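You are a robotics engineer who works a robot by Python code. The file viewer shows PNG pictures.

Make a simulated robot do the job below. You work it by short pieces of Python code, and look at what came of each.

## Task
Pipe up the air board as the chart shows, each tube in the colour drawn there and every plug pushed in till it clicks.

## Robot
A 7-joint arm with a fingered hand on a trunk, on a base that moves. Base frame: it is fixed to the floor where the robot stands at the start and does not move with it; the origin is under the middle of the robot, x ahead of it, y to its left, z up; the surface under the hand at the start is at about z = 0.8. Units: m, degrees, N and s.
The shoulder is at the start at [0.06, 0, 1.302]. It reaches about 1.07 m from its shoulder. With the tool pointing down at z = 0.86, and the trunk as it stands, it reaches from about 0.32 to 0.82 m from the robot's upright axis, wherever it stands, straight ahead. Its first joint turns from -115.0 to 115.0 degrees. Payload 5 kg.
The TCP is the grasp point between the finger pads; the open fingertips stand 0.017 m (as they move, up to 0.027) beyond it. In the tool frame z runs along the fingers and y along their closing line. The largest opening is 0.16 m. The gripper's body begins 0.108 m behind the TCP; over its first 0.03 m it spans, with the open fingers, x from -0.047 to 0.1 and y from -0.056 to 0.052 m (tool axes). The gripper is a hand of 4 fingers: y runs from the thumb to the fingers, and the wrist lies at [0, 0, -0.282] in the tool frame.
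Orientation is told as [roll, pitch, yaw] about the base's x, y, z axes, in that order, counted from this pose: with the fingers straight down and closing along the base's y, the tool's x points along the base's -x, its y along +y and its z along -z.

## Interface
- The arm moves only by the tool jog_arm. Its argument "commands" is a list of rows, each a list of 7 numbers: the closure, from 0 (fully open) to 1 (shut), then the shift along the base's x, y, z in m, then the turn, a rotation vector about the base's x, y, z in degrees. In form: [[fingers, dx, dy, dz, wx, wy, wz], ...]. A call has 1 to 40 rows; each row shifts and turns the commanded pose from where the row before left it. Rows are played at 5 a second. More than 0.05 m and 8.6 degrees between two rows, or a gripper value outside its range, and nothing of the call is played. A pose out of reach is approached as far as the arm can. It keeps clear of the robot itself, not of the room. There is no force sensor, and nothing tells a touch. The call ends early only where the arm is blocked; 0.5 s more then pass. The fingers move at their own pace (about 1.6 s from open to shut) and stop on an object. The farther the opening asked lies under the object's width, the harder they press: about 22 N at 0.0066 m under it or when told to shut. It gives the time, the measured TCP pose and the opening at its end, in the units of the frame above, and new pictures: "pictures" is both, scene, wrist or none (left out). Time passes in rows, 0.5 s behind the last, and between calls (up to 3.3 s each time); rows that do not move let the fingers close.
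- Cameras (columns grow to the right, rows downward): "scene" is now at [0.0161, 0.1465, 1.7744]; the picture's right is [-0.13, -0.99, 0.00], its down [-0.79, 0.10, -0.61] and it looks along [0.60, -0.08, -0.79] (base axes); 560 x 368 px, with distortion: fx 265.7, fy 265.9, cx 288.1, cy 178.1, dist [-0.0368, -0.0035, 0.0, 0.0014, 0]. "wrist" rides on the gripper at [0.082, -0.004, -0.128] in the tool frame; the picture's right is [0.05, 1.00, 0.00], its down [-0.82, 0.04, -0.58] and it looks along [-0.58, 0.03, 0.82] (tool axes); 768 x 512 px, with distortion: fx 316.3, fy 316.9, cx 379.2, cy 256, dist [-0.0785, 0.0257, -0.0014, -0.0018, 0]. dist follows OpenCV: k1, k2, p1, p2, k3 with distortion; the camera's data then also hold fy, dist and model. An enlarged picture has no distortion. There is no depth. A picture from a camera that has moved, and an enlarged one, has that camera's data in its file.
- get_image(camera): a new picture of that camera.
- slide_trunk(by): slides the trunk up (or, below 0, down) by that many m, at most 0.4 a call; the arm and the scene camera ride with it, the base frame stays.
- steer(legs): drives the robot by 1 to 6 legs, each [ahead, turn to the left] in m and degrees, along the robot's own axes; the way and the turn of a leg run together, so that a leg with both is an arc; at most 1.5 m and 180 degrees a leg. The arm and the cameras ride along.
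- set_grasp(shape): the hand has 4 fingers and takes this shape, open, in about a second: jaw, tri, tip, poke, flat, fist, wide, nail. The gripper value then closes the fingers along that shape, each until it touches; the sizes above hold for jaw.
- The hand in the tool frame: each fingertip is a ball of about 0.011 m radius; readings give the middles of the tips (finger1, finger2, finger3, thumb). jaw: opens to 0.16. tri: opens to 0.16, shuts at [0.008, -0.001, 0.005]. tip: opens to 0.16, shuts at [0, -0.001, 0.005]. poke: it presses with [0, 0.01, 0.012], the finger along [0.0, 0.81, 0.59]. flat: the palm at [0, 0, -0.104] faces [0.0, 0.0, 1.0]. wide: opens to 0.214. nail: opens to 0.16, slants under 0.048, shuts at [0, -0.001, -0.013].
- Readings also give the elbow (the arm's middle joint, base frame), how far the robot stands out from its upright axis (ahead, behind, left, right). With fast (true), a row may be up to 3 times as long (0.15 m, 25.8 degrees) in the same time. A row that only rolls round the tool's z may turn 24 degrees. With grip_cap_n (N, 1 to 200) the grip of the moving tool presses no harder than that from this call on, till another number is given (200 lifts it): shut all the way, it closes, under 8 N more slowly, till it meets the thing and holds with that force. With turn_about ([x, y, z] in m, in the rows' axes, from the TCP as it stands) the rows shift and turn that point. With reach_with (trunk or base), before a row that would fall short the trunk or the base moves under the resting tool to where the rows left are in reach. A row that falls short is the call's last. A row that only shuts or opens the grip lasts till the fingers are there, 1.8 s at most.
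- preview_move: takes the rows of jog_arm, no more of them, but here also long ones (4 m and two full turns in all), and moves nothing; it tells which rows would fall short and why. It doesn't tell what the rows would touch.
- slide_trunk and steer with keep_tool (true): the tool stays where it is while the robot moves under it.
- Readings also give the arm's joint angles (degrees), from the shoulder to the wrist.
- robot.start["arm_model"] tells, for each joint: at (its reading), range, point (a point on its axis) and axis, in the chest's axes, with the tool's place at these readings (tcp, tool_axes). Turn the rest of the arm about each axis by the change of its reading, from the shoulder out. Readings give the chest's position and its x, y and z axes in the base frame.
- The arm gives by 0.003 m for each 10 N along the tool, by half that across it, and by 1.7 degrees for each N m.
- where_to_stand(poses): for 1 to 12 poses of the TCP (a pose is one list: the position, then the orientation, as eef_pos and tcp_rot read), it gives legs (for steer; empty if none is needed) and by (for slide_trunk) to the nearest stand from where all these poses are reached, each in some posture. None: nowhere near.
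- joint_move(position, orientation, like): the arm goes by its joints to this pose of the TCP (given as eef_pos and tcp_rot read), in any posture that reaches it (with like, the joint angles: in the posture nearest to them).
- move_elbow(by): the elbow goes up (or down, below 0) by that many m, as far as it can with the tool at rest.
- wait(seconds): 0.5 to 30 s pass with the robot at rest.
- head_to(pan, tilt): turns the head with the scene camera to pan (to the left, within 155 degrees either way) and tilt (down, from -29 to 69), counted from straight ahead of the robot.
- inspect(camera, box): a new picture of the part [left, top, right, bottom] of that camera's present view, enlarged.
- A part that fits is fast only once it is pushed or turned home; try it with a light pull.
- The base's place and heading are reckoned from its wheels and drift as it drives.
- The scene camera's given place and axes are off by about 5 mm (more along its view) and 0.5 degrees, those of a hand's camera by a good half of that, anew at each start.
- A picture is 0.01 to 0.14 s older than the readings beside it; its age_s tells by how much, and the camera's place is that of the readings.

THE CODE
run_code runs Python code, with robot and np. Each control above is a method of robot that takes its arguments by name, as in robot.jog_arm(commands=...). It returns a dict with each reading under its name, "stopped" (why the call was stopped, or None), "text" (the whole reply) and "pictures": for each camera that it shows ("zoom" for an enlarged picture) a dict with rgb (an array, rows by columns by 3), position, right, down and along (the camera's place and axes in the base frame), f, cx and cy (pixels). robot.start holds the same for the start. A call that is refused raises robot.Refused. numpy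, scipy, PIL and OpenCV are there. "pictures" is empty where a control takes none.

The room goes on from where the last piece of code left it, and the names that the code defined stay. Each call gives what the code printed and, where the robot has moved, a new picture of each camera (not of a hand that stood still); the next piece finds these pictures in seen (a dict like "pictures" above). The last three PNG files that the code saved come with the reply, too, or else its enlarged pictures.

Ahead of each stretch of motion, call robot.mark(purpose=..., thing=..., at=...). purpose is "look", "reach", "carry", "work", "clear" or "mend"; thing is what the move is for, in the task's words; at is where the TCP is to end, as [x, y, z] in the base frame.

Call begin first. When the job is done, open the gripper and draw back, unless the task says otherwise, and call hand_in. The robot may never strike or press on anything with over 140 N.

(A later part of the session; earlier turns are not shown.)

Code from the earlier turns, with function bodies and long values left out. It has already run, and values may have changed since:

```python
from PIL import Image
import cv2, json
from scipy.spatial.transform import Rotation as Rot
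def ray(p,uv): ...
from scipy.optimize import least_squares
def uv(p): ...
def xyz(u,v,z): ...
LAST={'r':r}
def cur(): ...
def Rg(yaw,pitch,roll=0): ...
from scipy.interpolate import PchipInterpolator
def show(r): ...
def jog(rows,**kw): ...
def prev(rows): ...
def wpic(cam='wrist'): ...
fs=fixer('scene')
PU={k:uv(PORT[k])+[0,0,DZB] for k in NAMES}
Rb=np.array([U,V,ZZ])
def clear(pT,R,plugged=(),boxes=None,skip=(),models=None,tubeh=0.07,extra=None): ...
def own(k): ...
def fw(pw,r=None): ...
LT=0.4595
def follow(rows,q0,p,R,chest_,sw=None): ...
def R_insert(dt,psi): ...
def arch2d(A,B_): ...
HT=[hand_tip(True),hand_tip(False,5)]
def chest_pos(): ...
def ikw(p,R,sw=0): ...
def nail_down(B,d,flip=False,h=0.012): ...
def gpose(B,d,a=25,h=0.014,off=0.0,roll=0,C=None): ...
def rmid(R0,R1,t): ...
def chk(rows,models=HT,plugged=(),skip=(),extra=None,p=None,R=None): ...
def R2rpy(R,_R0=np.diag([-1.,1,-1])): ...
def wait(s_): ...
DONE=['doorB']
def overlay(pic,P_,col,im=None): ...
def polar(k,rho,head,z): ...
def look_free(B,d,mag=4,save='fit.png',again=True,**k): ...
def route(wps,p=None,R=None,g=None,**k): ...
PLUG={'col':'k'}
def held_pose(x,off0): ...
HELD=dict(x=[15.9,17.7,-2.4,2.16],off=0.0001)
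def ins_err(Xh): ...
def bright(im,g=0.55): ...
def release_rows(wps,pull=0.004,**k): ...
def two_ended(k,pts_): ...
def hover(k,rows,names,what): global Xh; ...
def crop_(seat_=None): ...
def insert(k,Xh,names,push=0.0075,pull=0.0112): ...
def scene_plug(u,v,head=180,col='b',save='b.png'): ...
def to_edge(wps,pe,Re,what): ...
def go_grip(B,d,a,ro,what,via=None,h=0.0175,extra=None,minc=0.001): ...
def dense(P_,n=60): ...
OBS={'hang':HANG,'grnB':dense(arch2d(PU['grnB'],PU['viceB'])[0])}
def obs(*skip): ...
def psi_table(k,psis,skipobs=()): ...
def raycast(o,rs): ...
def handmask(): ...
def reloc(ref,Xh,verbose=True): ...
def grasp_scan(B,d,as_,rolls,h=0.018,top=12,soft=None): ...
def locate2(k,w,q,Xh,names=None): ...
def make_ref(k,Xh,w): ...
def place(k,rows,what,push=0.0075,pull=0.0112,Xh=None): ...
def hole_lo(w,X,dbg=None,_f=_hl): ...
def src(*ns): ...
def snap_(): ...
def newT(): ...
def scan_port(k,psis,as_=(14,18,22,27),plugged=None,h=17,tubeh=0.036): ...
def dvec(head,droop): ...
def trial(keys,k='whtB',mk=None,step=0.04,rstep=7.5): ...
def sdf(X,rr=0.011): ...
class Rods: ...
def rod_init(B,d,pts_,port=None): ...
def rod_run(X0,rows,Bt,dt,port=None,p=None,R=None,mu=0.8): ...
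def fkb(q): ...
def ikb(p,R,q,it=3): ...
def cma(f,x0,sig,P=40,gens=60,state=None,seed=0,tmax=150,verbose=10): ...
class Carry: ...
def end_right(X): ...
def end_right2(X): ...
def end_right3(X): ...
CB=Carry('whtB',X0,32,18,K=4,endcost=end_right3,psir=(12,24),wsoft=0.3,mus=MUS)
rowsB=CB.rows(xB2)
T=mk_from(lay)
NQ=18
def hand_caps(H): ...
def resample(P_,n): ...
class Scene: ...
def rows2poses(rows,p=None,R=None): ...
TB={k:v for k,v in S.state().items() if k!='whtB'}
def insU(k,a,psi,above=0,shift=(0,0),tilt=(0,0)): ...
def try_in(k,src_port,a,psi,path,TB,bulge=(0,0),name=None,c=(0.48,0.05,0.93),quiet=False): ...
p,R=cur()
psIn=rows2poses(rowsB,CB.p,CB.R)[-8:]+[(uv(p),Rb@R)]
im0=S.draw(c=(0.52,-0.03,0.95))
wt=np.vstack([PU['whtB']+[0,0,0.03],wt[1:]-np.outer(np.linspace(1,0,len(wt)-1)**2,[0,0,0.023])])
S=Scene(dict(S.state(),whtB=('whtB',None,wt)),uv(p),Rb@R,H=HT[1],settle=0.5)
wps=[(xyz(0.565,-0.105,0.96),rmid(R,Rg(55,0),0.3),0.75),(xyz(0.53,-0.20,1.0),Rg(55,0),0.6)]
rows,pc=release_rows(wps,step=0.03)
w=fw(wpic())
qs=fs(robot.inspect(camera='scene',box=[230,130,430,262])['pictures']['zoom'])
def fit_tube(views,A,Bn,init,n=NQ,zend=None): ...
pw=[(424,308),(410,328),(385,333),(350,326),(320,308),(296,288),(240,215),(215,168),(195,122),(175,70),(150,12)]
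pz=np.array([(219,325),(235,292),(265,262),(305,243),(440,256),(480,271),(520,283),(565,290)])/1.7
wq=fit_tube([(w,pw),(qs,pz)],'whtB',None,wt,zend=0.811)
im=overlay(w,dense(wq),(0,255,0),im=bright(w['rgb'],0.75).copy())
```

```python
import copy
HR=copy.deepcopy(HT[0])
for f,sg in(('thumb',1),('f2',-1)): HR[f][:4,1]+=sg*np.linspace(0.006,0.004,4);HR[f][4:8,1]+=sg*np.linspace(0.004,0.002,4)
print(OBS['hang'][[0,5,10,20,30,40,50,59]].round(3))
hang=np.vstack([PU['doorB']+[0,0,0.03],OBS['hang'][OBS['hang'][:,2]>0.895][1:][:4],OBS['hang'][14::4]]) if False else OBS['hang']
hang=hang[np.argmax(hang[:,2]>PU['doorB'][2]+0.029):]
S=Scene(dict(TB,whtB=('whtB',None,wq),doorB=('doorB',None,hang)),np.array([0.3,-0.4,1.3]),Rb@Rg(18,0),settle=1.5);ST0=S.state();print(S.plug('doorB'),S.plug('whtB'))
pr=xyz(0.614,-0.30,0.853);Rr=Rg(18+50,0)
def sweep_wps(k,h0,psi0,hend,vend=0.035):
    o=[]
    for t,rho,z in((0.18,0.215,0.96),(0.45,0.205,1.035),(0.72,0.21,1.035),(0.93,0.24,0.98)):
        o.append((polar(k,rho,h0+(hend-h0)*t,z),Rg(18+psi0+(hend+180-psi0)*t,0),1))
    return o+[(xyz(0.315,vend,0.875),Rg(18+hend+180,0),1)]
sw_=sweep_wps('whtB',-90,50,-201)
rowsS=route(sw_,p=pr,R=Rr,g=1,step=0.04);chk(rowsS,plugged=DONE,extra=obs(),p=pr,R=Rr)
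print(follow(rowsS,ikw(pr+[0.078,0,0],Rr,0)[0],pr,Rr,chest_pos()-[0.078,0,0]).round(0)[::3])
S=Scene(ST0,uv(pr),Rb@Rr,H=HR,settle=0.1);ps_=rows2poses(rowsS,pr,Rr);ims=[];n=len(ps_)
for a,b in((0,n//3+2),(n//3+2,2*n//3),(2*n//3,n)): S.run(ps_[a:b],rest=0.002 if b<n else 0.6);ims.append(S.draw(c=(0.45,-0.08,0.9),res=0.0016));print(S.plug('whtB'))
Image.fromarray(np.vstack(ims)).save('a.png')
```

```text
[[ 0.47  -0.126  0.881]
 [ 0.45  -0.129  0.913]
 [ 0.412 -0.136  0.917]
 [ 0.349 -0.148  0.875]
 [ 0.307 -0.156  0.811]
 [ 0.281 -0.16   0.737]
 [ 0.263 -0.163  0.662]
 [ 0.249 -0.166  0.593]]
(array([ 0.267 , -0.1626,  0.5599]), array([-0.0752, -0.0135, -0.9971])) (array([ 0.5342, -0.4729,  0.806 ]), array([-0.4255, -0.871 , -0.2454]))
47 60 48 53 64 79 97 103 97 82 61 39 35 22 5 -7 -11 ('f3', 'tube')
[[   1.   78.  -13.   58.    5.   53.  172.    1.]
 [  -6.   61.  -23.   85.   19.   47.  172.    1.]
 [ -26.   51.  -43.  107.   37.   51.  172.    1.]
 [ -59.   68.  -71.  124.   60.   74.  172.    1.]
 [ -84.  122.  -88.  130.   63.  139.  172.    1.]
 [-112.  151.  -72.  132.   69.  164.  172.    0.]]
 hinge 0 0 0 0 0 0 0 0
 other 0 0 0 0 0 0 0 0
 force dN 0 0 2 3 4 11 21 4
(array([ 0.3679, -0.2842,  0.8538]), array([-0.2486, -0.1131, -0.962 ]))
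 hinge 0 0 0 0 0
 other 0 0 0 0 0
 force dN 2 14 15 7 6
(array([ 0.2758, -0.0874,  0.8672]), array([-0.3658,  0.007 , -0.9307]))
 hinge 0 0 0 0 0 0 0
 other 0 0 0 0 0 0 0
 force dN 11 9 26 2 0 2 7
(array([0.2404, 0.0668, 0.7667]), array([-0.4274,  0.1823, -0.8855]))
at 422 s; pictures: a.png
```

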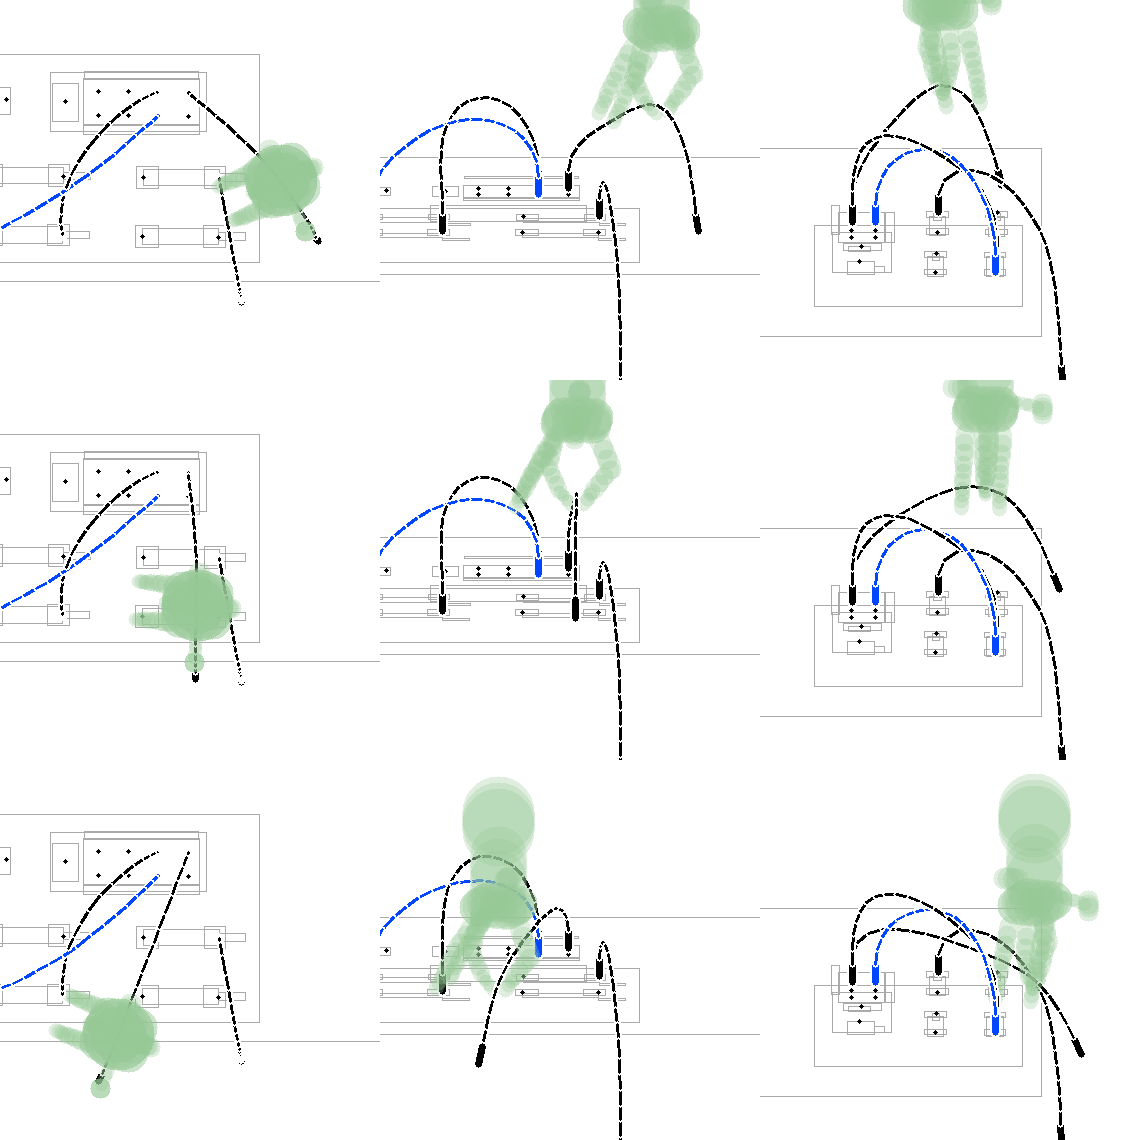

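```python
robot.mark(purpose='reach',thing='free end of the black tube from WHITE VALVE B',at=list(map(float,pr)))
r=robot.steer(legs=[[-0.078,0]],keep_tool=True);LAST['r']=r;show(r);print(r['robot x, y, heading'])
p,R=cur();Rr=Rg(18+44,0)
rowsA_=route([(xyz(0.60,-0.285,0.95),Rr,0.6),(pr,Rr,0.6)],step=0.03)
sw_=sweep_wps('whtB',-90,44,-199)[:3]+[(polar('whtB',0.25,-192,0.98),Rg(18+3,0),1),(xyz(0.305,0.022,0.875),Rg(18+0,0),1)]
rowsS=route(sw_,p=pr,R=Rr,g=1,step=0.04)
chk(rowsA_,plugged=DONE,extra=np.vstack([obs(),dense(wq)]));chk(rowsS,plugged=DONE,extra=obs(),p=pr,R=Rr)
print(follow(rowsA_+rowsS,LAST['r']['joint angles'],p,R,chest_pos()).round(0)[::2]);prev(rowsA_+rowsS);
```

```text
t 424.6 stop None uvz [ 0.534  -0.1983  0.9949] rot [0.0, -0.1, 55.2] open 0.0626 q [10.7, 51.5, 11.1, 93.7, -25.8, 42.0, -147.6] chest [-0.0746, 0.0016, 1.3601]
[-0.0757, 0.0037, 0.0]
62 67 58 49 36 17 0 2 7 ('thumb', 'tube')
45 63 50 54 66 81 97 104 97 81 73 67 45 31 15 18 23 ('f3', 'plug viceB')
[[  12.   53.   12.   91.  -26.   44. -150.    1.]
 [  14.   59.   12.   80.  -29.   50. -159.    1.]
 [  14.   68.   12.   67.  -30.   54. -165.    1.]
 [  14.   76.   12.   59.  -31.   55. -166.    1.]
 [  14.   82.   12.   53.  -31.   54. -167.    1.]
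 [  15.   71.   11.   68.  -29.   49. -160.    1.]
 [  17.   58.   10.   85.  -26.   44. -151.    1.]
 [  16.   47.    9.  100.  -22.   40. -142.    1.]
 [  11.   38.    7.  113.  -17.   34. -126.    1.]
 [   3.   33.    4.  123.  -12.   27. -109.    1.]
 [  -6.   34.    3.  130.  -10.   19. -100.    1.]
 [ -15.   41.    1.  133.   -7.    7.  -92.    1.]
 [ -20.   52.   -0.  134.   -1.   -7.  -85.    1.]]
26 rows: every row is in reach
fingertips at the last pose, as now bent (base frame): [[0.216, 0.224, 0.89], [0.27, 0.155, 0.869], [0.275, 0.237, 0.884], [0.297, 0.073, 0.871]]
at 425 s; pictures: scene, wrist
```

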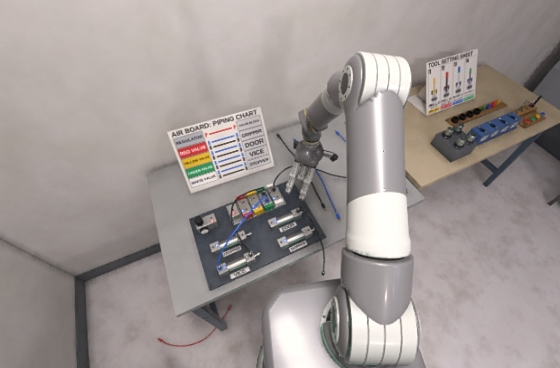

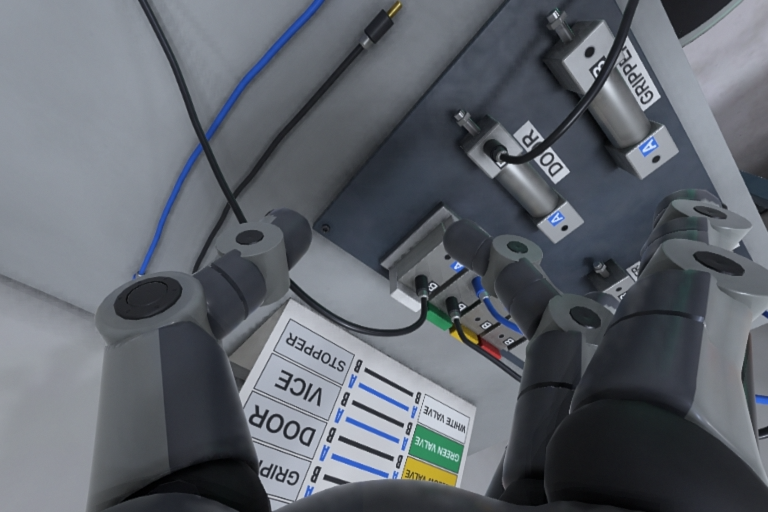

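```python
r=jog(rowsA_,grip_cap_n=10)
```

```text
t 426.8 stop None uvz [ 0.6127 -0.3015  0.8521] rot [0.2, 0.2, 61.8] open 0.0629 q [13.9, 82.4, 12.5, 52.0, -31.6, 55.1, -166.8] chest [-0.0751, 0.0016, 1.3602]
at 427 s; pictures: scene, wrist
```

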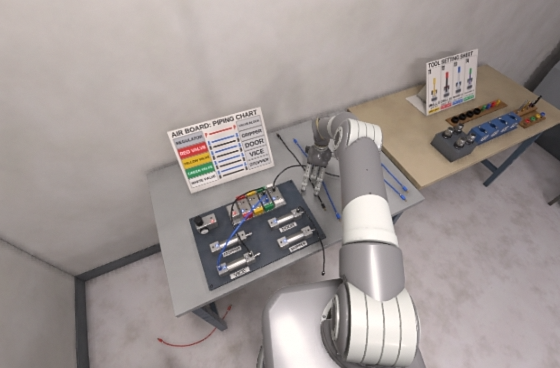

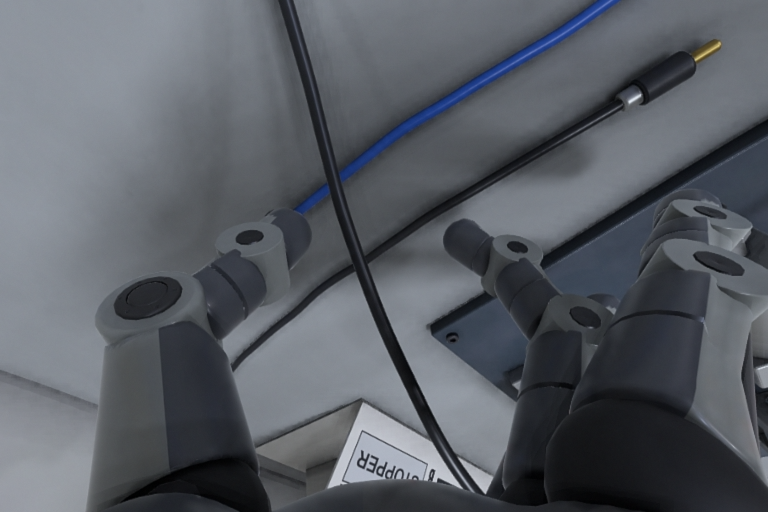

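```python
robot.mark(purpose='carry',thing='free end of the black tube from WHITE VALVE B, over the front edge for an end-on grip',at=list(map(float,sw_[-1][0])))
r=jog([[1,0,0,0,0,0,0]],grip_cap_n=10)
if r['opening']<0.004:
    r=jog(route(sw_,step=0.04),grip_cap_n=10)
    w0=wpic();Image.fromarray(bright(w0['rgb'],0.75)).save('b.png')
    pv=xyz(0.228,0.035,0.785);Rv=Rg(18-5,0);p,R=cur()
    rows=[[0.7,0,0,0,0,0,0]]+route([(xyz(0.262,0.03,0.865),Rv,0.65),(pv,Rv,0.65)],g=0.7,step=0.03);t=prev(rows);c=chk(rows,plugged=DONE)
    if 'every row' in t and c>0.003 and not r['stopped']:
        robot.mark(purpose='reach',thing='second plug of the black tube, end-on grip',at=list(map(float,xyz(0.26,0.025,0.735))))
        jog(rows,grip_cap_n=10);wait(1.0)
```

```text
t 429.7 stop None uvz [ 0.6127 -0.3016  0.8525] rot [0.1, 0.1, 61.8] open 0.0003 q [13.9, 82.3, 12.5, 52.2, -31.6, 54.9, -166.7] chest [-0.0757, 0.0014, 1.3615]
t 433.7 stop None uvz [0.3049 0.022  0.8749] rot [0.0, 0.0, 18.2] open 0.0003 q [-21.4, 54.9, -0.4, 133.6, 0.3, -9.9, -82.3] chest [-0.0757, 0.0017, 1.3627]
7 rows: every row is in reach
fingertips at the last pose, as now bent (base frame): [[0.156, 0.191, 0.782], [0.205, 0.112, 0.778], [0.215, 0.204, 0.781], [0.209, 0.096, 0.781]]
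23 31 48 39 27 26 25 ('f3', 'viceB')
t 437.0 stop None uvz [0.2306 0.0367 0.7861] rot [0.0, 0.0, 13.0] open 0.0548 q [-23.1, 72.4, 1.5, 133.1, 10.6, -29.6, -74.7] chest [-0.0762, -0.0, 1.3594]
at 438 s; pictures: scene, wrist, b.png
```

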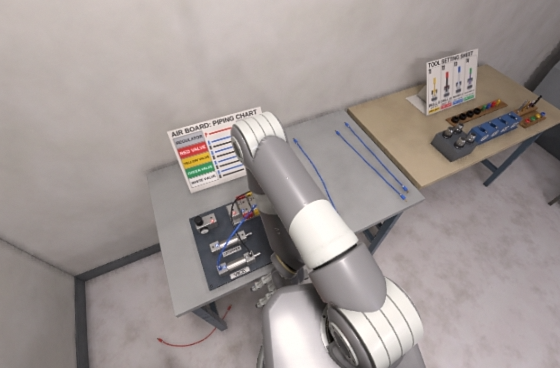

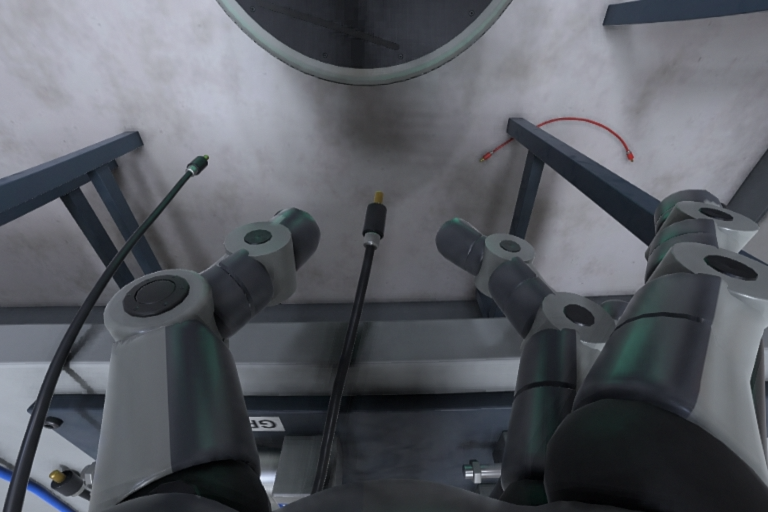

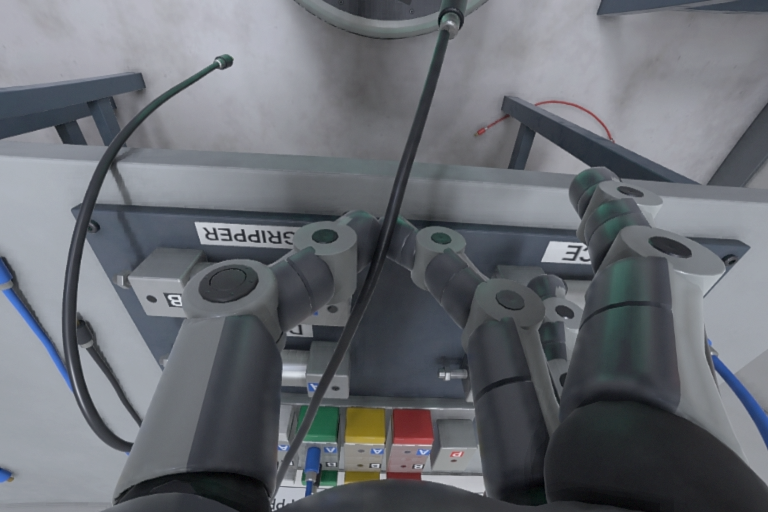

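```python
w=fw(wpic());o,rr=ray(w,np.array([378,204.]));rr=rr/np.linalg.norm(rr);B=o+rr*0.2;print(uv(B))
PLUG['dark']=30
B,d,q,s=look_free(B,dvec(-18,62),mag=5,cone=25)
grasp_scan(B,d,(18,22,26),range(-10,31,5),top=14)
```

```text
[0.2389 0.0369 0.7315]
score 94 B [0.2495 0.0357 0.716 ] yaw 1.2 droop 59.3
(np.float64(9.6), 26, 30, 'f3', 'table', 'psi 10', 'tilt 15')
(np.float64(5.7), 22, 30, 'f3', 'table', 'psi 10', 'tilt 16')
(np.float64(5.0), 26, 25, 'f3', 'table', 'psi 5', 'tilt 13')
(np.float64(1.2), 22, 25, 'f3', 'table', 'psi 6', 'tilt 14')
(np.float64(0.8), 18, 30, 'f3', 'table', 'psi 11', 'tilt 17')
(np.float64(0.5), 26, 20, 'f3', 'table', 'psi 1', 'tilt 11')
(np.float64(-3.1), 18, 25, 'f3', 'table', 'psi 6', 'tilt 16')
(np.float64(-3.3), 22, 20, 'f3', 'table', 'psi 1', 'tilt 12')
(np.float64(-4.9), 26, 15, 'f3', 'table', 'psi -4', 'tilt 8')
(np.float64(-6.8), 18, 20, 'f3', 'table', 'psi 2', 'tilt 15')
(np.float64(-8.3), 22, 15, 'f3', 'table', 'psi -3', 'tilt 11')
(np.float64(-11.8), 18, 15, 'f3', 'table', 'psi -3', 'tilt 14')
(np.float64(-13.4), 26, 10, 'f3', 'table', 'psi -8', 'tilt 7')
(np.float64(-16.3), 22, 10, 'f3', 'table', 'psi -8', 'tilt 10')
at 438 s; pictures: fit.png
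```

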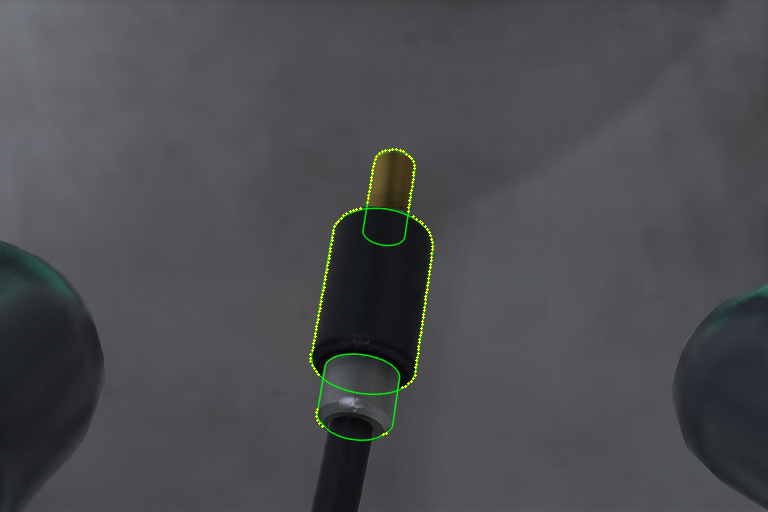

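```python
A_,RO_=25,28
pg,Rgp=gpose(B,d,A_,h=0.018,roll=RO_);p,R=cur();print(uv(pg),R2rpy(Rgp))
via=lambda pg,Rgp:[(pg+0.016*Rgp[:,0]-0.018*Rgp[:,2],rmid(R,Rgp,0.75),0.78)]
rows=route(via(pg,Rgp)+[(pg,Rgp,0.86)],step=0.03,rstep=6.5);t=prev(rows);c=chk(rows);print(follow(rows,LAST['r']['joint angles'],p,R,chest_pos()).round(0))
if 'every row' in t and c>0.004: res=go_grip(B,d,A_,RO_,'second plug of the black tube, end-on grip',via=via,h=0.018)
```

```text
[0.2566 0.0326 0.7366] [13.8791  2.5812 26.3948]
5 rows: every row is in reach
fingertips at the last pose, as now bent (base frame): [[0.155, 0.202, 0.781], [0.215, 0.144, 0.738], [0.209, 0.229, 0.779], [0.249, 0.075, 0.723]]
25 27 25 14 6 ('f3', 'table')
[[-20.  73.   2. 133.   7. -29. -76.   1.]
 [-14.  74.   2. 130.  -1. -27. -79.   1.]
 [ -9.  76.   3. 127.  -9. -23. -82.   1.]
 [ -3.  78.   5. 123. -17. -18. -85.   1.]
 [ -2.  80.   7. 120. -20. -15. -86.   1.]]
5 rows: every row is in reach
fingertips at the last pose, as now bent (base frame): [[0.155, 0.202, 0.781], [0.215, 0.144, 0.738], [0.209, 0.229, 0.779], [0.249, 0.075, 0.723]]
25 27 25 14 6 ('f3', 'table')
[ -2.  80.   7. 120. -20. -15. -86.   1.]
t 439.4 stop None uvz [0.2543 0.032  0.7354] rot [13.3, 2.4, 26.5] open 0.0274 q [-2.7, 79.6, 6.0, 120.3, -20.1, -15.7, -84.8] chest [-0.0762, -0.0001, 1.3593]
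t 439.4 sc 107 a 23.9 skew -0.1 h 16.81 off 0.93 y 2.30 open 0.0274
t 440.1 stop None uvz [0.2556 0.0332 0.7373] rot [13.3, 2.4, 26.3] open 0.0211 q [-2.9, 79.3, 6.0, 120.7, -19.8, -16.0, -84.7] chest [-0.0761, -0.0001, 1.3593]
t 440.1 sc 104 a 23.9 skew -0.2 h 17.84 off 0.97 y 0.32 open 0.0211
t 440.5 stop None uvz [0.2536 0.0337 0.7379] rot [13.4, 2.4, 26.3] open 0.02 q [-3.0, 79.2, 6.0, 120.9, -19.6, -16.2, -84.6] chest [-0.0761, -0.0001, 1.3593]
t 440.5 sc 98 a 24.1 skew -0.2 h 18.22 off -0.00 y -0.10 open 0.0200
t 441.8 stop None uvz [0.2536 0.0336 0.7379] rot [13.4, 2.4, 26.2] open 0.0114 q [-3.0, 79.2, 6.0, 120.9, -19.7, -16.2, -84.6] chest [-0.0761, -0.0001, 1.3593]
t 441.8 sc 77 n [36, 46, 17] h 16.93 a 24.5 skew -1.0 y 2.51
at 442 s; pictures: scene, wrist, fit.png
```

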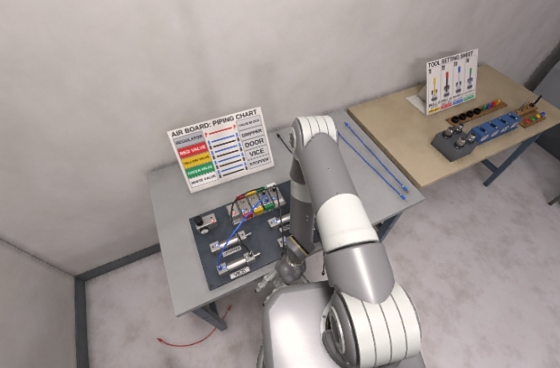

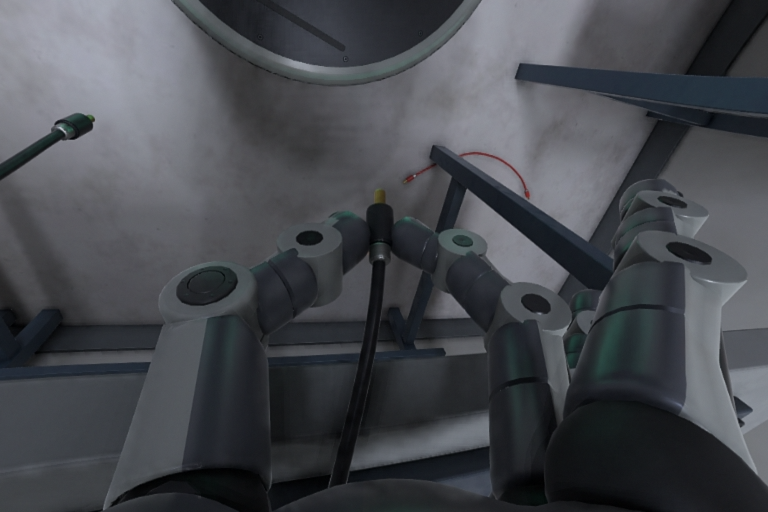

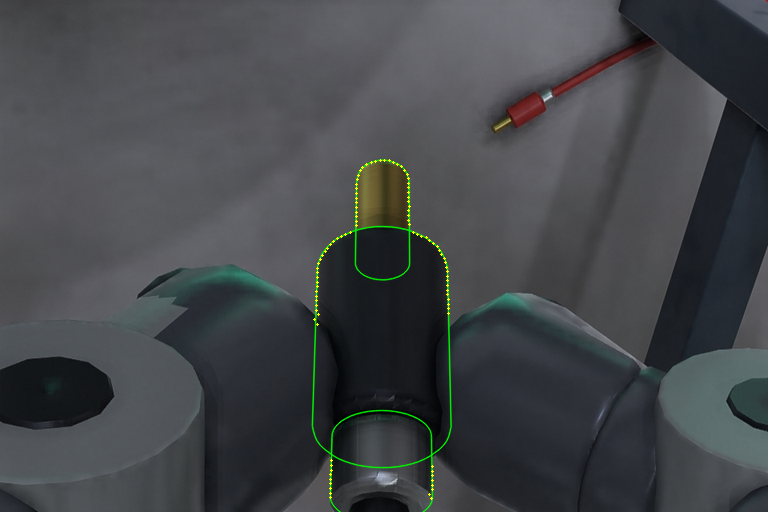

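```python
B,d=HELD['B'],HELD['d'];p,R=cur()
wh=ST0['whtB'][2]
S=Scene(dict(TB,doorB=ST0['doorB'],whtB=('whtB','held',np.vstack([np.array([PU['whtB']+[0,0,0.03],[0.59,-0.072,0.94],[0.53,-0.05,0.955],[0.45,-0.025,0.925],[0.38,-0.003,0.875],[0.31,0.018,0.805]]),uv(B-0.03*d)]))),uv(p),Rb@R,HELD['Bt'],HELD['dt'],settle=0.8)
ST1=S.state();print(S.read());wq=S.pts('whtB')
X0,M=rod_init(uv(B),Rb@d,wq[::-1][1:-2],port='whtB');print(M)
OBS['grnB']=dense(ST1['grnB'][2]);OBS['grnA']=dense(ST1['grnA'][2])
class Carry2(Carry):
    gates=()
    def __call__(s,x,detail=False):
        c=Carry.__call__(s,x,detail);p_,R_,B_=s.poses(x)
        for i,X,tol in s.gates: c=c+np.maximum(np.linalg.norm(B_[:,i]-X,axis=1)-tol,0)**2*2e4
        return c
legs=np.vstack([OBS['hang']]+[OBS[k][OBS[k][:,2]<0.93] for k in('grnA','grnB')])
CY=Carry2('stopB',X0,22,14,K=4,port='whtB',psir=(10,16),soft=legs,wsoft=3.);CY.gates=((-5,np.array([0.455,0.055,0.892]),0.008),(-8,np.array([0.42,-0.025,0.905]),0.02))
x0=CY.line([(0.26,0.01,0.82,8,25,10),(0.32,-0.03,0.91,3,20,12),(0.42,-0.025,0.905,0,5,14),(0.46,0.07,0.89,0,0,14)])
SS=cma(CY,x0,CY.sig*0.3,P=28,gens=70,tmax=90);xs=SS['best'][1];CY.show(xs,'b.png')
def scene_try(state,rows,k,name='a.png',c=(0.46,0.03,0.93),cuts=(0.55,0.8),down=0.023):
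    p,R=cur();S=Scene(state,uv(p),Rb@R,HELD['Bt'],HELD['dt'],settle=0.1);ps_=rows2poses(rows+[[1,0,0,0,0,0,0]]*2+[[1,0,0,-down/3,0,0,0]]*3);n=len(rows);ims=[];o=[];ix=[0]+[int(n*t) for t in cuts]+[len(ps_)]
    for a,b in zip(ix[:-1],ix[1:]): o.append(S.run(ps_[a:b],rest=0.002 if b<len(ps_) else 0.5,quiet=True)[:None if b==len(ps_) else -1]);ims.append(S.draw(c=c,res=0.0012))
    o=np.vstack(o);I=lambda a:' '.join('%d'%round(v) for v in a);print(' hinge',I(o[:,0]));print(' other',I(o[:,1]));print(' force dN',I(o[:,2]*10));Image.fromarray(np.vstack(ims)).save(name);return S
rowsC=CY.rows(xs);S2=scene_try(ST1,rowsC,'stopB')
```

```text
(np.float64(2.9555346112582033), np.float64(-0.4003102294262598), 0)
[ 1.6074  4.6985 -0.186 ]
10 4.63 9.61 s 0.90 | 20 4.36 5.71 s 0.70 | 30 3.98 4.33 s 0.52 | 40 3.82 4.01 s 0.36 | 50 3.70 3.79 s 0.21 | 60 3.63 3.72 s 0.20 | 70 3.59 3.63 s 0.17 | {'rate': 0.0, 'len': 3.5, 'joints': 0.0, 'rigid': 0.0, 'soft': 0.0, 'hinge': 0.0, 'other': 0.1, 'hand': 0.0, 'cross': 0.0, 'end': 0.0, 'psi': 0.0}
hinge 4 3 2 2 1 1 0 0 0 0 0 0 0 0 0 -1 -1 -1 0 0 0 0 0 0 0 0
other -2 -1 -1 0 0 0 0 0 0 0 0 0 0 0 0 0 0 0 -1 -1 -2 -2 -1 -1 -1 -1
rigid 15 14 12 17 16 23 31 26 24 19 25 31 35 39 37 26 23 27 37 26 13 11
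soft 35 35 35 35 35 35 35 35 35 35 35 35 35 35 30 17 12 7 10 17 28 32
tube-hand 27 27 26 26 25 23 23 23 24 26 26 26 26 26 24 21 19 17 17 16 17 18
tube-tube 44 49 49 50 50 50 50 50 50 50 50 50 50 50 50 50 50 50 50 50 50 50 50 50 50 50
q min [-31.  49.   0. 122. -27. -29. -88.] max [  5.  78.  10. 135.   9.  -4. -81.] end [-31.  56.   0. 124.   9. -29. -81.] psi 10 length 0.43 end [ 0.607 -0.077  0.859]
[[ 0.28  0.    0.81  7.2  28.13 11.42]
 [ 0.33 -0.02  0.87  2.86 19.69 11.  ]
 [ 0.39 -0.03  0.9   0.47  6.44 10.03]
 [ 0.45  0.03  0.89  1.07  3.38  8.33]]
cost 3.6
 hinge 4 3 2 2 1 0 0 0 0 0 0 0 0 0 0 -1 -1 -1 0 0 0 1 1 1 1 1 0 0
 other -1 -2 -1 -1 0 0 0 0 0 0 0 0 0 0 0 0 0 0 0 -1 -1 -2 -2 -2 -1 -1 -1 -1
 force dN 0 0 0 0 0 0 0 0 0 0 0 0 0 0 0 0 0 0 0 5 17 41 38 36 18 8 11 5
at 442 s; pictures: b.png, a.png
```

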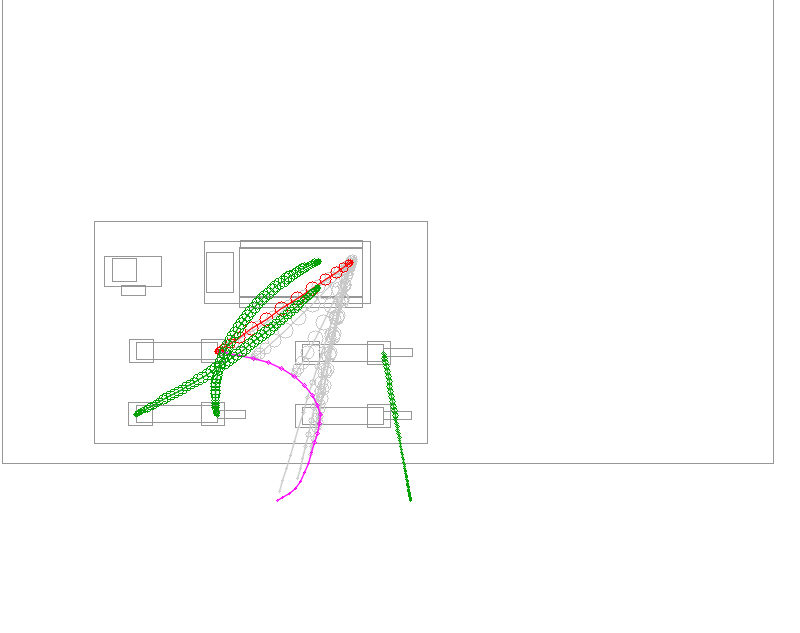

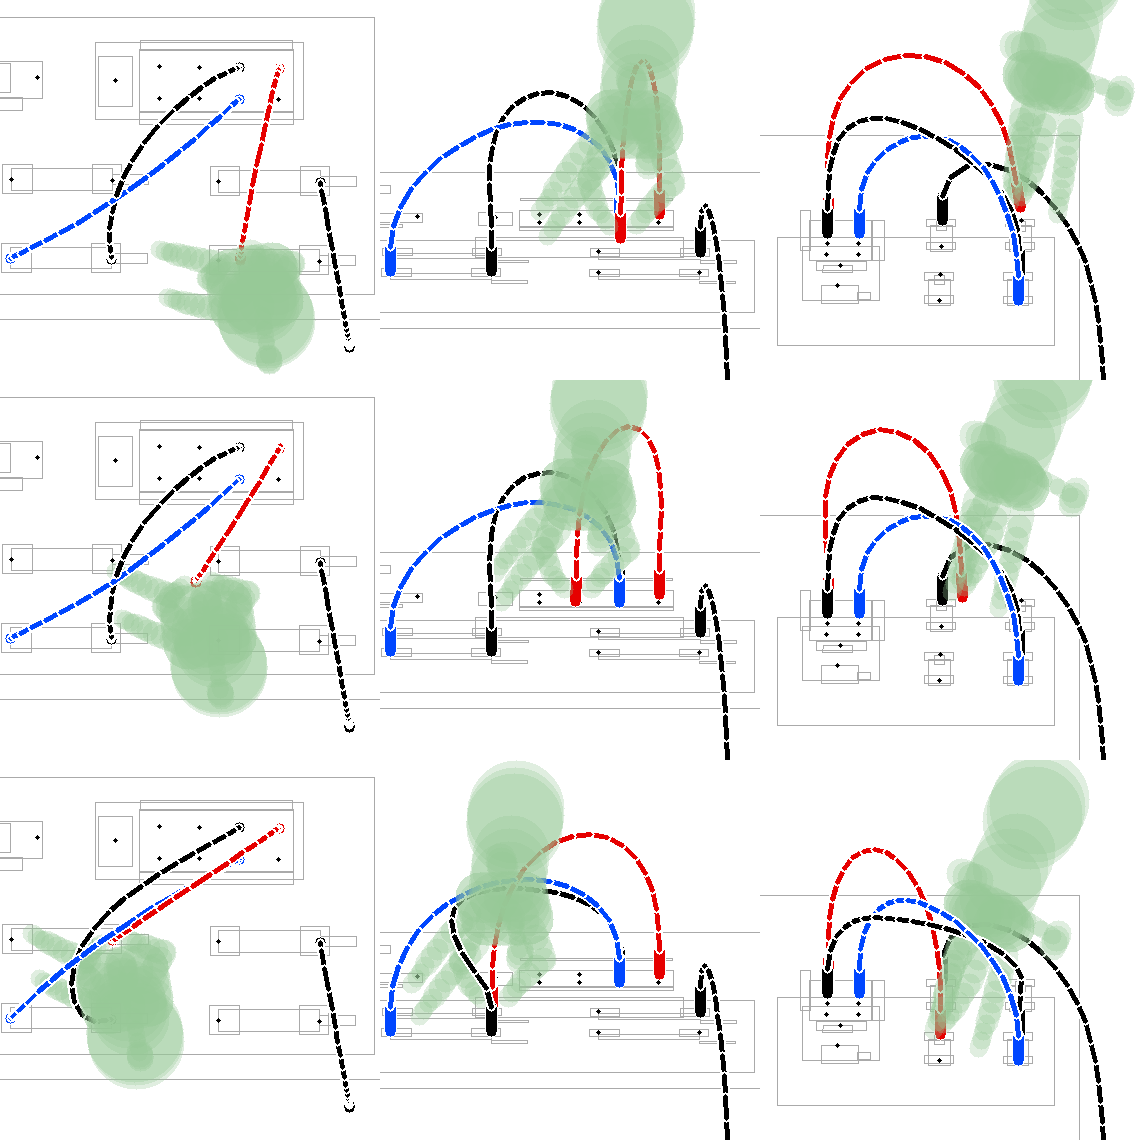

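```python
st=S2.state();st['whtB']=('whtB','stopB',st['whtB'][2])
pe_,Re_=rows2poses(rowsC+[[1,0,0,-0.023,0,0,0]])[-1]
S=Scene(st,pe_,Re_,H=HT[1],settle=0.2)
S.run([(pe_+np.array(x),Re_) for x in ((-0.01,-0.003,0.012),(-0.025,-0.02,0.025),(-0.035,-0.05,0.035),(-0.045,-0.09,0.05),(-0.05,-0.13,0.08),(-0.05,-0.17,0.12),(-0.05,-0.2,0.16),(-0.05,-0.25,0.2))],rest=1.5);ST2=S.state();im0=S.draw()
def keyposes(keys,a,step=0.025):
    """keys: (u,v,z of the plug, swing u, swing v, psi)"""
    Bt_,dt_=held_pose([16.8,a,-2,2],0.0003);K=np.array(keys,float);s_=np.r_[0,np.cumsum(np.linalg.norm(np.diff(K[:,:3],axis=0),axis=1)+0.003*np.linalg.norm(np.diff(K[:,3:],axis=0),axis=1))];Z=PchipInterpolator(s_,K)(np.linspace(0,s_[-1],int(s_[-1]/step)+2));o=[]
    for z in Z: R_=Rot.from_rotvec([z[3],z[4],0],degrees=True).as_matrix()@Rb@R_insert(dt_,z[5]);o.append((z[:3]-R_@Bt_,R_))
    return o,Bt_,dt_
def trial2(st,A,k,keys,a,nm=None,bulge=(0,0,0),cuts=(0.4,0.7),c=(0.5,0.05,0.95),pts=None):
    ps_,Bt_,dt_=keyposes(list(keys)+[np.r_[PU[k]+[0,0,0.023],0,0,keys[-1][5]],np.r_[PU[k],0,0,keys[-1][5]]],a);nm=nm or A;p0,R0=ps_[0];E=p0+R0@Bt_
    if pts is None: W_=arch2d(PU[A],E)[0];W_=W_+np.outer(np.sin(np.linspace(0,np.pi,len(W_)))**2,bulge)
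    else: W_=np.vstack([PU[A]+[0,0,0.03],pts,E-0.05*R0@dt_,E-0.03*R0@dt_])
    S=Scene(dict(st,**{nm:(A,'held',W_)}),p0,R0,Bt_,dt_,settle=0.5);n=len(ps_);ims=[];o=[];ix=[1]+[int(n*t) for t in cuts]+[n]
    for i,j in zip(ix[:-1],ix[1:]): o.append(S.run(ps_[i:j],rest=0.002 if j<n else 1.0,quiet=True)[:None if j==n else -1]);ims.append(S.draw(c=c,res=0.0012))
    o=np.vstack(o);I=lambda a:' '.join('%d'%round(v) for v in a);print(' hinge',I(o[:,0]));print(' other',I(o[:,1]));print(' force dN',I(o[:,2]*10))
    print(' rigid',I([min(99,1e3*clear(p_,Rb.T@R_,[x for v in st.values() for x in v[:2] if x]+[A],skip=own(k),models=HT[:1],tubeh=0.036)[0]) for p_,R_ in ps_[-8:]]))
    s2=S.state();s2[nm]=(A,k,s2[nm][2]);return s2,ims,ps_
st3,ims,ps_=trial2(ST2,'whtA','stopA',[(0.36,-0.04,0.92,0,0,10),(0.36,0.0,1.05,-10,25,15),(0.43,0.12,1.10,-45,25,10),(0.49,0.22,1.03,-40,10,0),(0.48,0.25,0.93,-10,0,-5)],22)
S=Scene(st3,np.array([0.3,-0.4,1.3]),Rb@Rg(18,0),settle=1.5);ST3=S.state()
Image.fromarray(np.vstack([im0]+ims[1:]+[S.draw()])).save('a.png')
```

```text
hinge 0 0 0 0 0 0 0 0 0
 other 0 0 0 0 0 0 0 0 0
 force dN 91 1815 885 5 7 0 0 0 0
 hinge 2 2 3 3 3 4 5 5 6 7 7 8 9 10 12 13 15 16 17 19 20 21 21 21 20 19 18 16 15 13 12 11 10 9 8 7 6 6 6 6
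 other -1 -1 -1 -1 -1 -2 -2 -2 -2 -3 -4 -4 -5 -6 -6 -7 -8 -8 -9 -11 -12 -15 -18 -20 -23 -26 -27 -27 -27 -27 -26 -24 -22 -20 -18 -16 -14 -14 -13 -13
 force dN 0 0 0 0 0 0 0 0 0 0 0 0 0 0 0 0 0 0 0 0 0 0 0 0 0 0 0 0 0 0 0 0 0 0 0 0 0 1 2 0
 rigid 99 98 96 92 88 81 68 43
at 442 s; pictures: a.png
```

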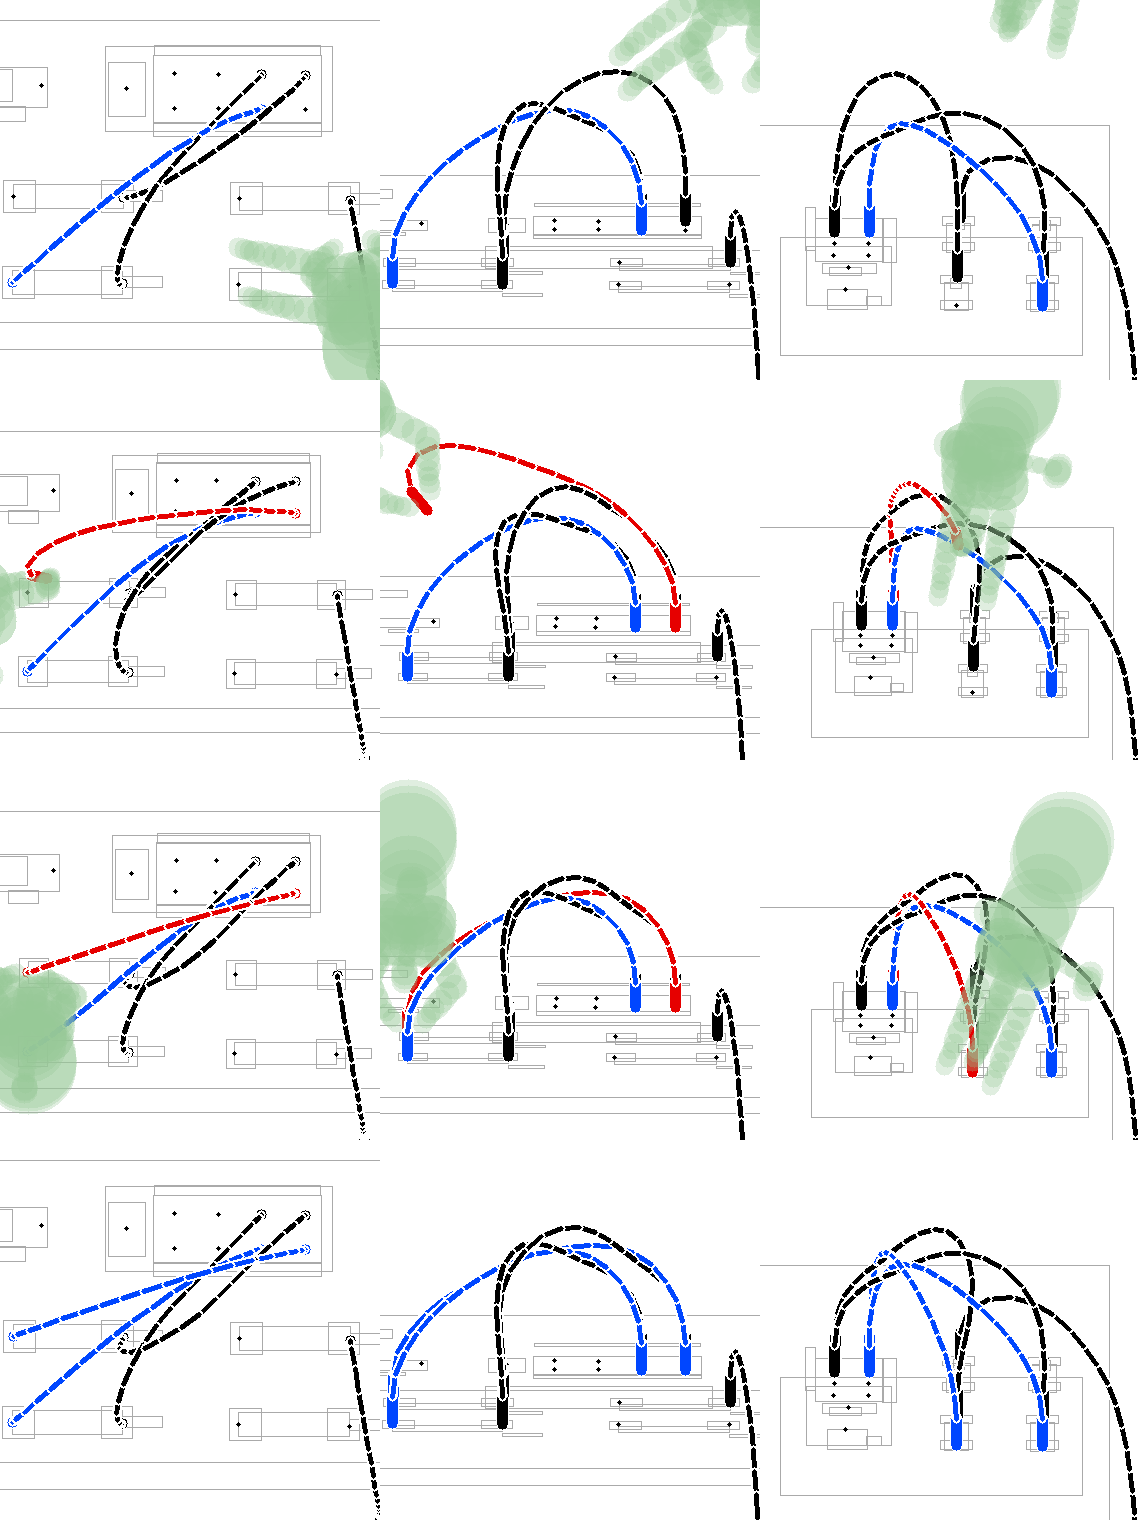

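```python
t=prev(rowsC);chk(rowsC,skip=own('stopB'),plugged=DONE);LAST['sh']=np.zeros(3)
if 'every row' in t:
    ok=place('stopB',rowsC,'black tube, second plug into STOPPER B');print(ok)
```

```text
22 rows: every row is in reach
fingertips at the last pose, as now bent (base frame): [[0.329, 0.344, 0.89], [0.403, 0.274, 0.891], [0.377, 0.37, 0.914], [0.417, 0.247, 0.892]]
12 10 11 14 14 26 33 25 26 22 23 26 29 25 6 -5 8 11 18 20 25 21 ('f1', 'plug viceB')
t 446.7 stop None uvz [0.4696 0.1187 0.8931] rot [0.8, -24.6, 28.8] open 0.0114 q [-30.4, 56.2, 0.7, 124.4, 8.8, -29.4, -82.2] chest [-0.0769, 0.0003, 1.36]
t 446.7 sc 53 n [36, 44, 16] h 16.82 a 24.3 skew -1.4 y 2.64
seen ['stopB', 'P', 'yelA', 'whtA', 'reg', 'doorA'] shift [-0.2   1.38 -0.39] sd [0.21 0.14 0.23] chi 2.1
tip-hole fwd -0.34 left -4.20 up 9.18 | tilt pin fwd 0.3 left -0.7 | gap 22.08
t 447.4 sc 53 n [36, 45, 16] h 16.90 a 24.3 skew -1.4 y 2.65
tip-hole fwd -0.54 left 0.56 up 3.17 | tilt pin fwd 0.2 left -0.6 | gap 16.06
t 448.4 sc 43 n [42, 13] h 16.79 a 22.6 skew -3.4 y 2.57
tip-hole fwd 1.38 left -0.09 up -3.73 | tilt pin fwd 1.9 left -2.6 | gap 9.15
t 449.8 sc 26 n [38, 16] h 17.17 a 19.0 skew -2.7 y 2.62
tip-hole fwd 4.87 left -0.11 up -15.56 | tilt pin fwd 5.7 left -2.0 | gap -2.73
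t 450.9 sc 27 n [42, 15] h 18.52 a 17.7 skew -2.6 y 2.35
tip-hole fwd 4.28 left -0.21 up -14.87 | tilt pin fwd 6.5 left -2.0 | gap -2.06
pull: plug moved 0.67 mm, hand rose 2.02 mm; t 450.9
True
at 451 s; pictures: scene, wrist, fit.png
```

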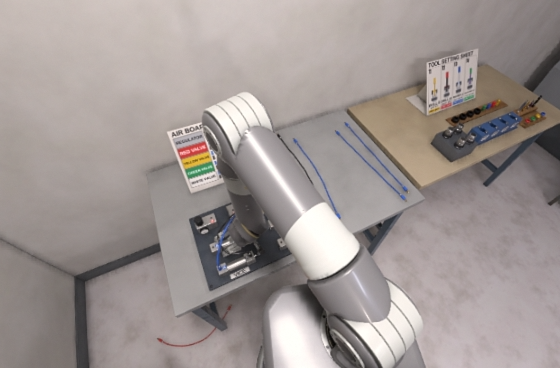

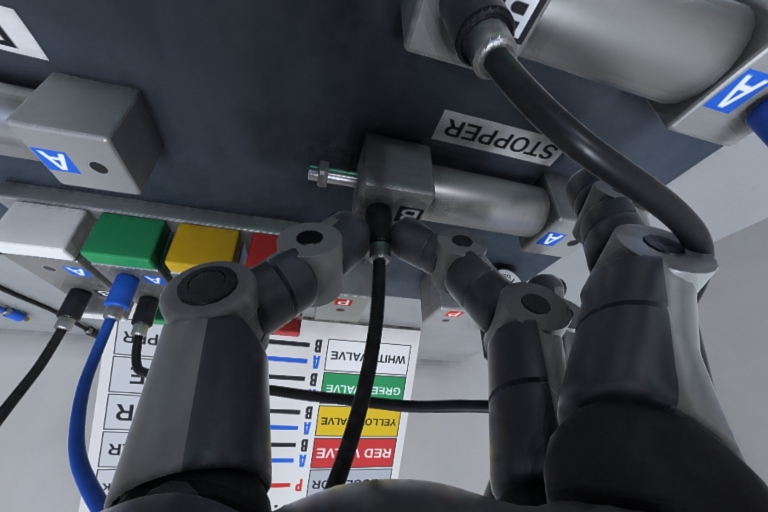

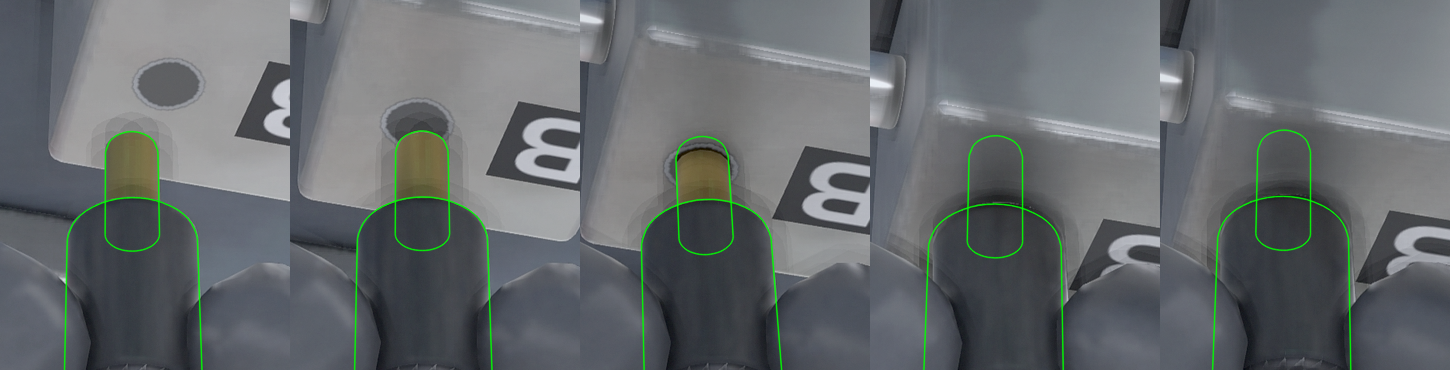

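```python
Bb,db=scene_plug(0.39,-0.295,head=180,col='b')
ws=fs(wpic('scene'));qs=fs(robot.inspect(camera='scene',box=[250,110,430,228])['pictures']['zoom']);Image.fromarray(cv2.resize(bright(qs['rgb'],0.9),None,fx=1.5,fy=1.5,interpolation=cv2.INTER_CUBIC)).save('c.png')
p,R=cur();pn,Rn=nail_down(Bb,db);print(uv(pn),R2rpy(Rn))
stS=S2.state();stS['whtB']=('whtB','stopB',stS['whtB'][2]);ims=[]
opts={1:[(xyz(0.425,0.10,0.945),R,0.78),(xyz(0.40,0.02,0.99),rmid(R,Rn,0.3),0.7)],
      2:[(xyz(0.432,0.095,0.915),R,0.78),(xyz(0.41,0.0,0.94),rmid(R,Rn,0.3),0.7)]}
for i,wp in opts.items():
    wps=wp+[(xyz(0.385,-0.16,0.985),rmid(R,Rn,0.8),0.6),(pn+[0,0,0.05],Rn,0.6)]
    rows,pc=release_rows(wps,step=0.03);print(i);chk(rows,plugged=DONE,skip=own('stopB'),p=pc,R=R)
    S=Scene(stS,pe_,Re_,H=HT[0],settle=0.1);S.go(uv(p),Rb@R);S=Scene(S.state(),uv(p),Rb@R,H=HT[1],settle=0.2);ps_=rows2poses(rows,pc,R)
    S.run(ps_[:5],rest=0.002);a_=S.draw(views=((0,90),(0,15)));S.run(ps_[5:],rest=1.0);ims.append(np.hstack([a_,S.draw(views=((0,90),))]))
Image.fromarray(np.vstack(ims)).save('a.png')
```

```text
B [ 0.3857 -0.2879  0.8073] yaw 18.6
[ 0.3947 -0.2866  0.7972] [ 0.      0.     18.6236]
1
-2 4 3 15 41 39 44 52 67 85 92 88 91 91 71 53 43 39 35 15 13 ('f2', 'plug stopB')
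 hinge 0 0 0 0 0 0
 other 0 0 0 0 0 0
 force dN 31 144 0 0 0 0
 hinge 0 0 0 0 0 0 0 0 0 0 0 0 0 0 0 0 0
 other 0 0 0 0 0 0 0 0 0 0 0 0 0 0 0 0 0
 force dN 0 0 0 0 0 0 0 0 0 0 0 0 0 0 0 0 0
2
-2 4 8 21 4 -9 18 37 63 72 77 87 90 71 54 45 40 35 16 13 ('f1', 'plug viceB')
 hinge 0 0 0 0 0 0
 other 0 0 0 0 0 0
 force dN 31 212 546 0 0 0
 hinge 0 0 0 0 0 0 0 0 0 0 0 0 0 0 0 0
 other 0 0 0 0 0 0 0 0 0 0 0 0 0 0 0 0
 force dN 0 0 0 0 0 0 0 0 0 0 0 0 0 0 0 0
at 451 s; pictures: b.png, c.png, a.png
```

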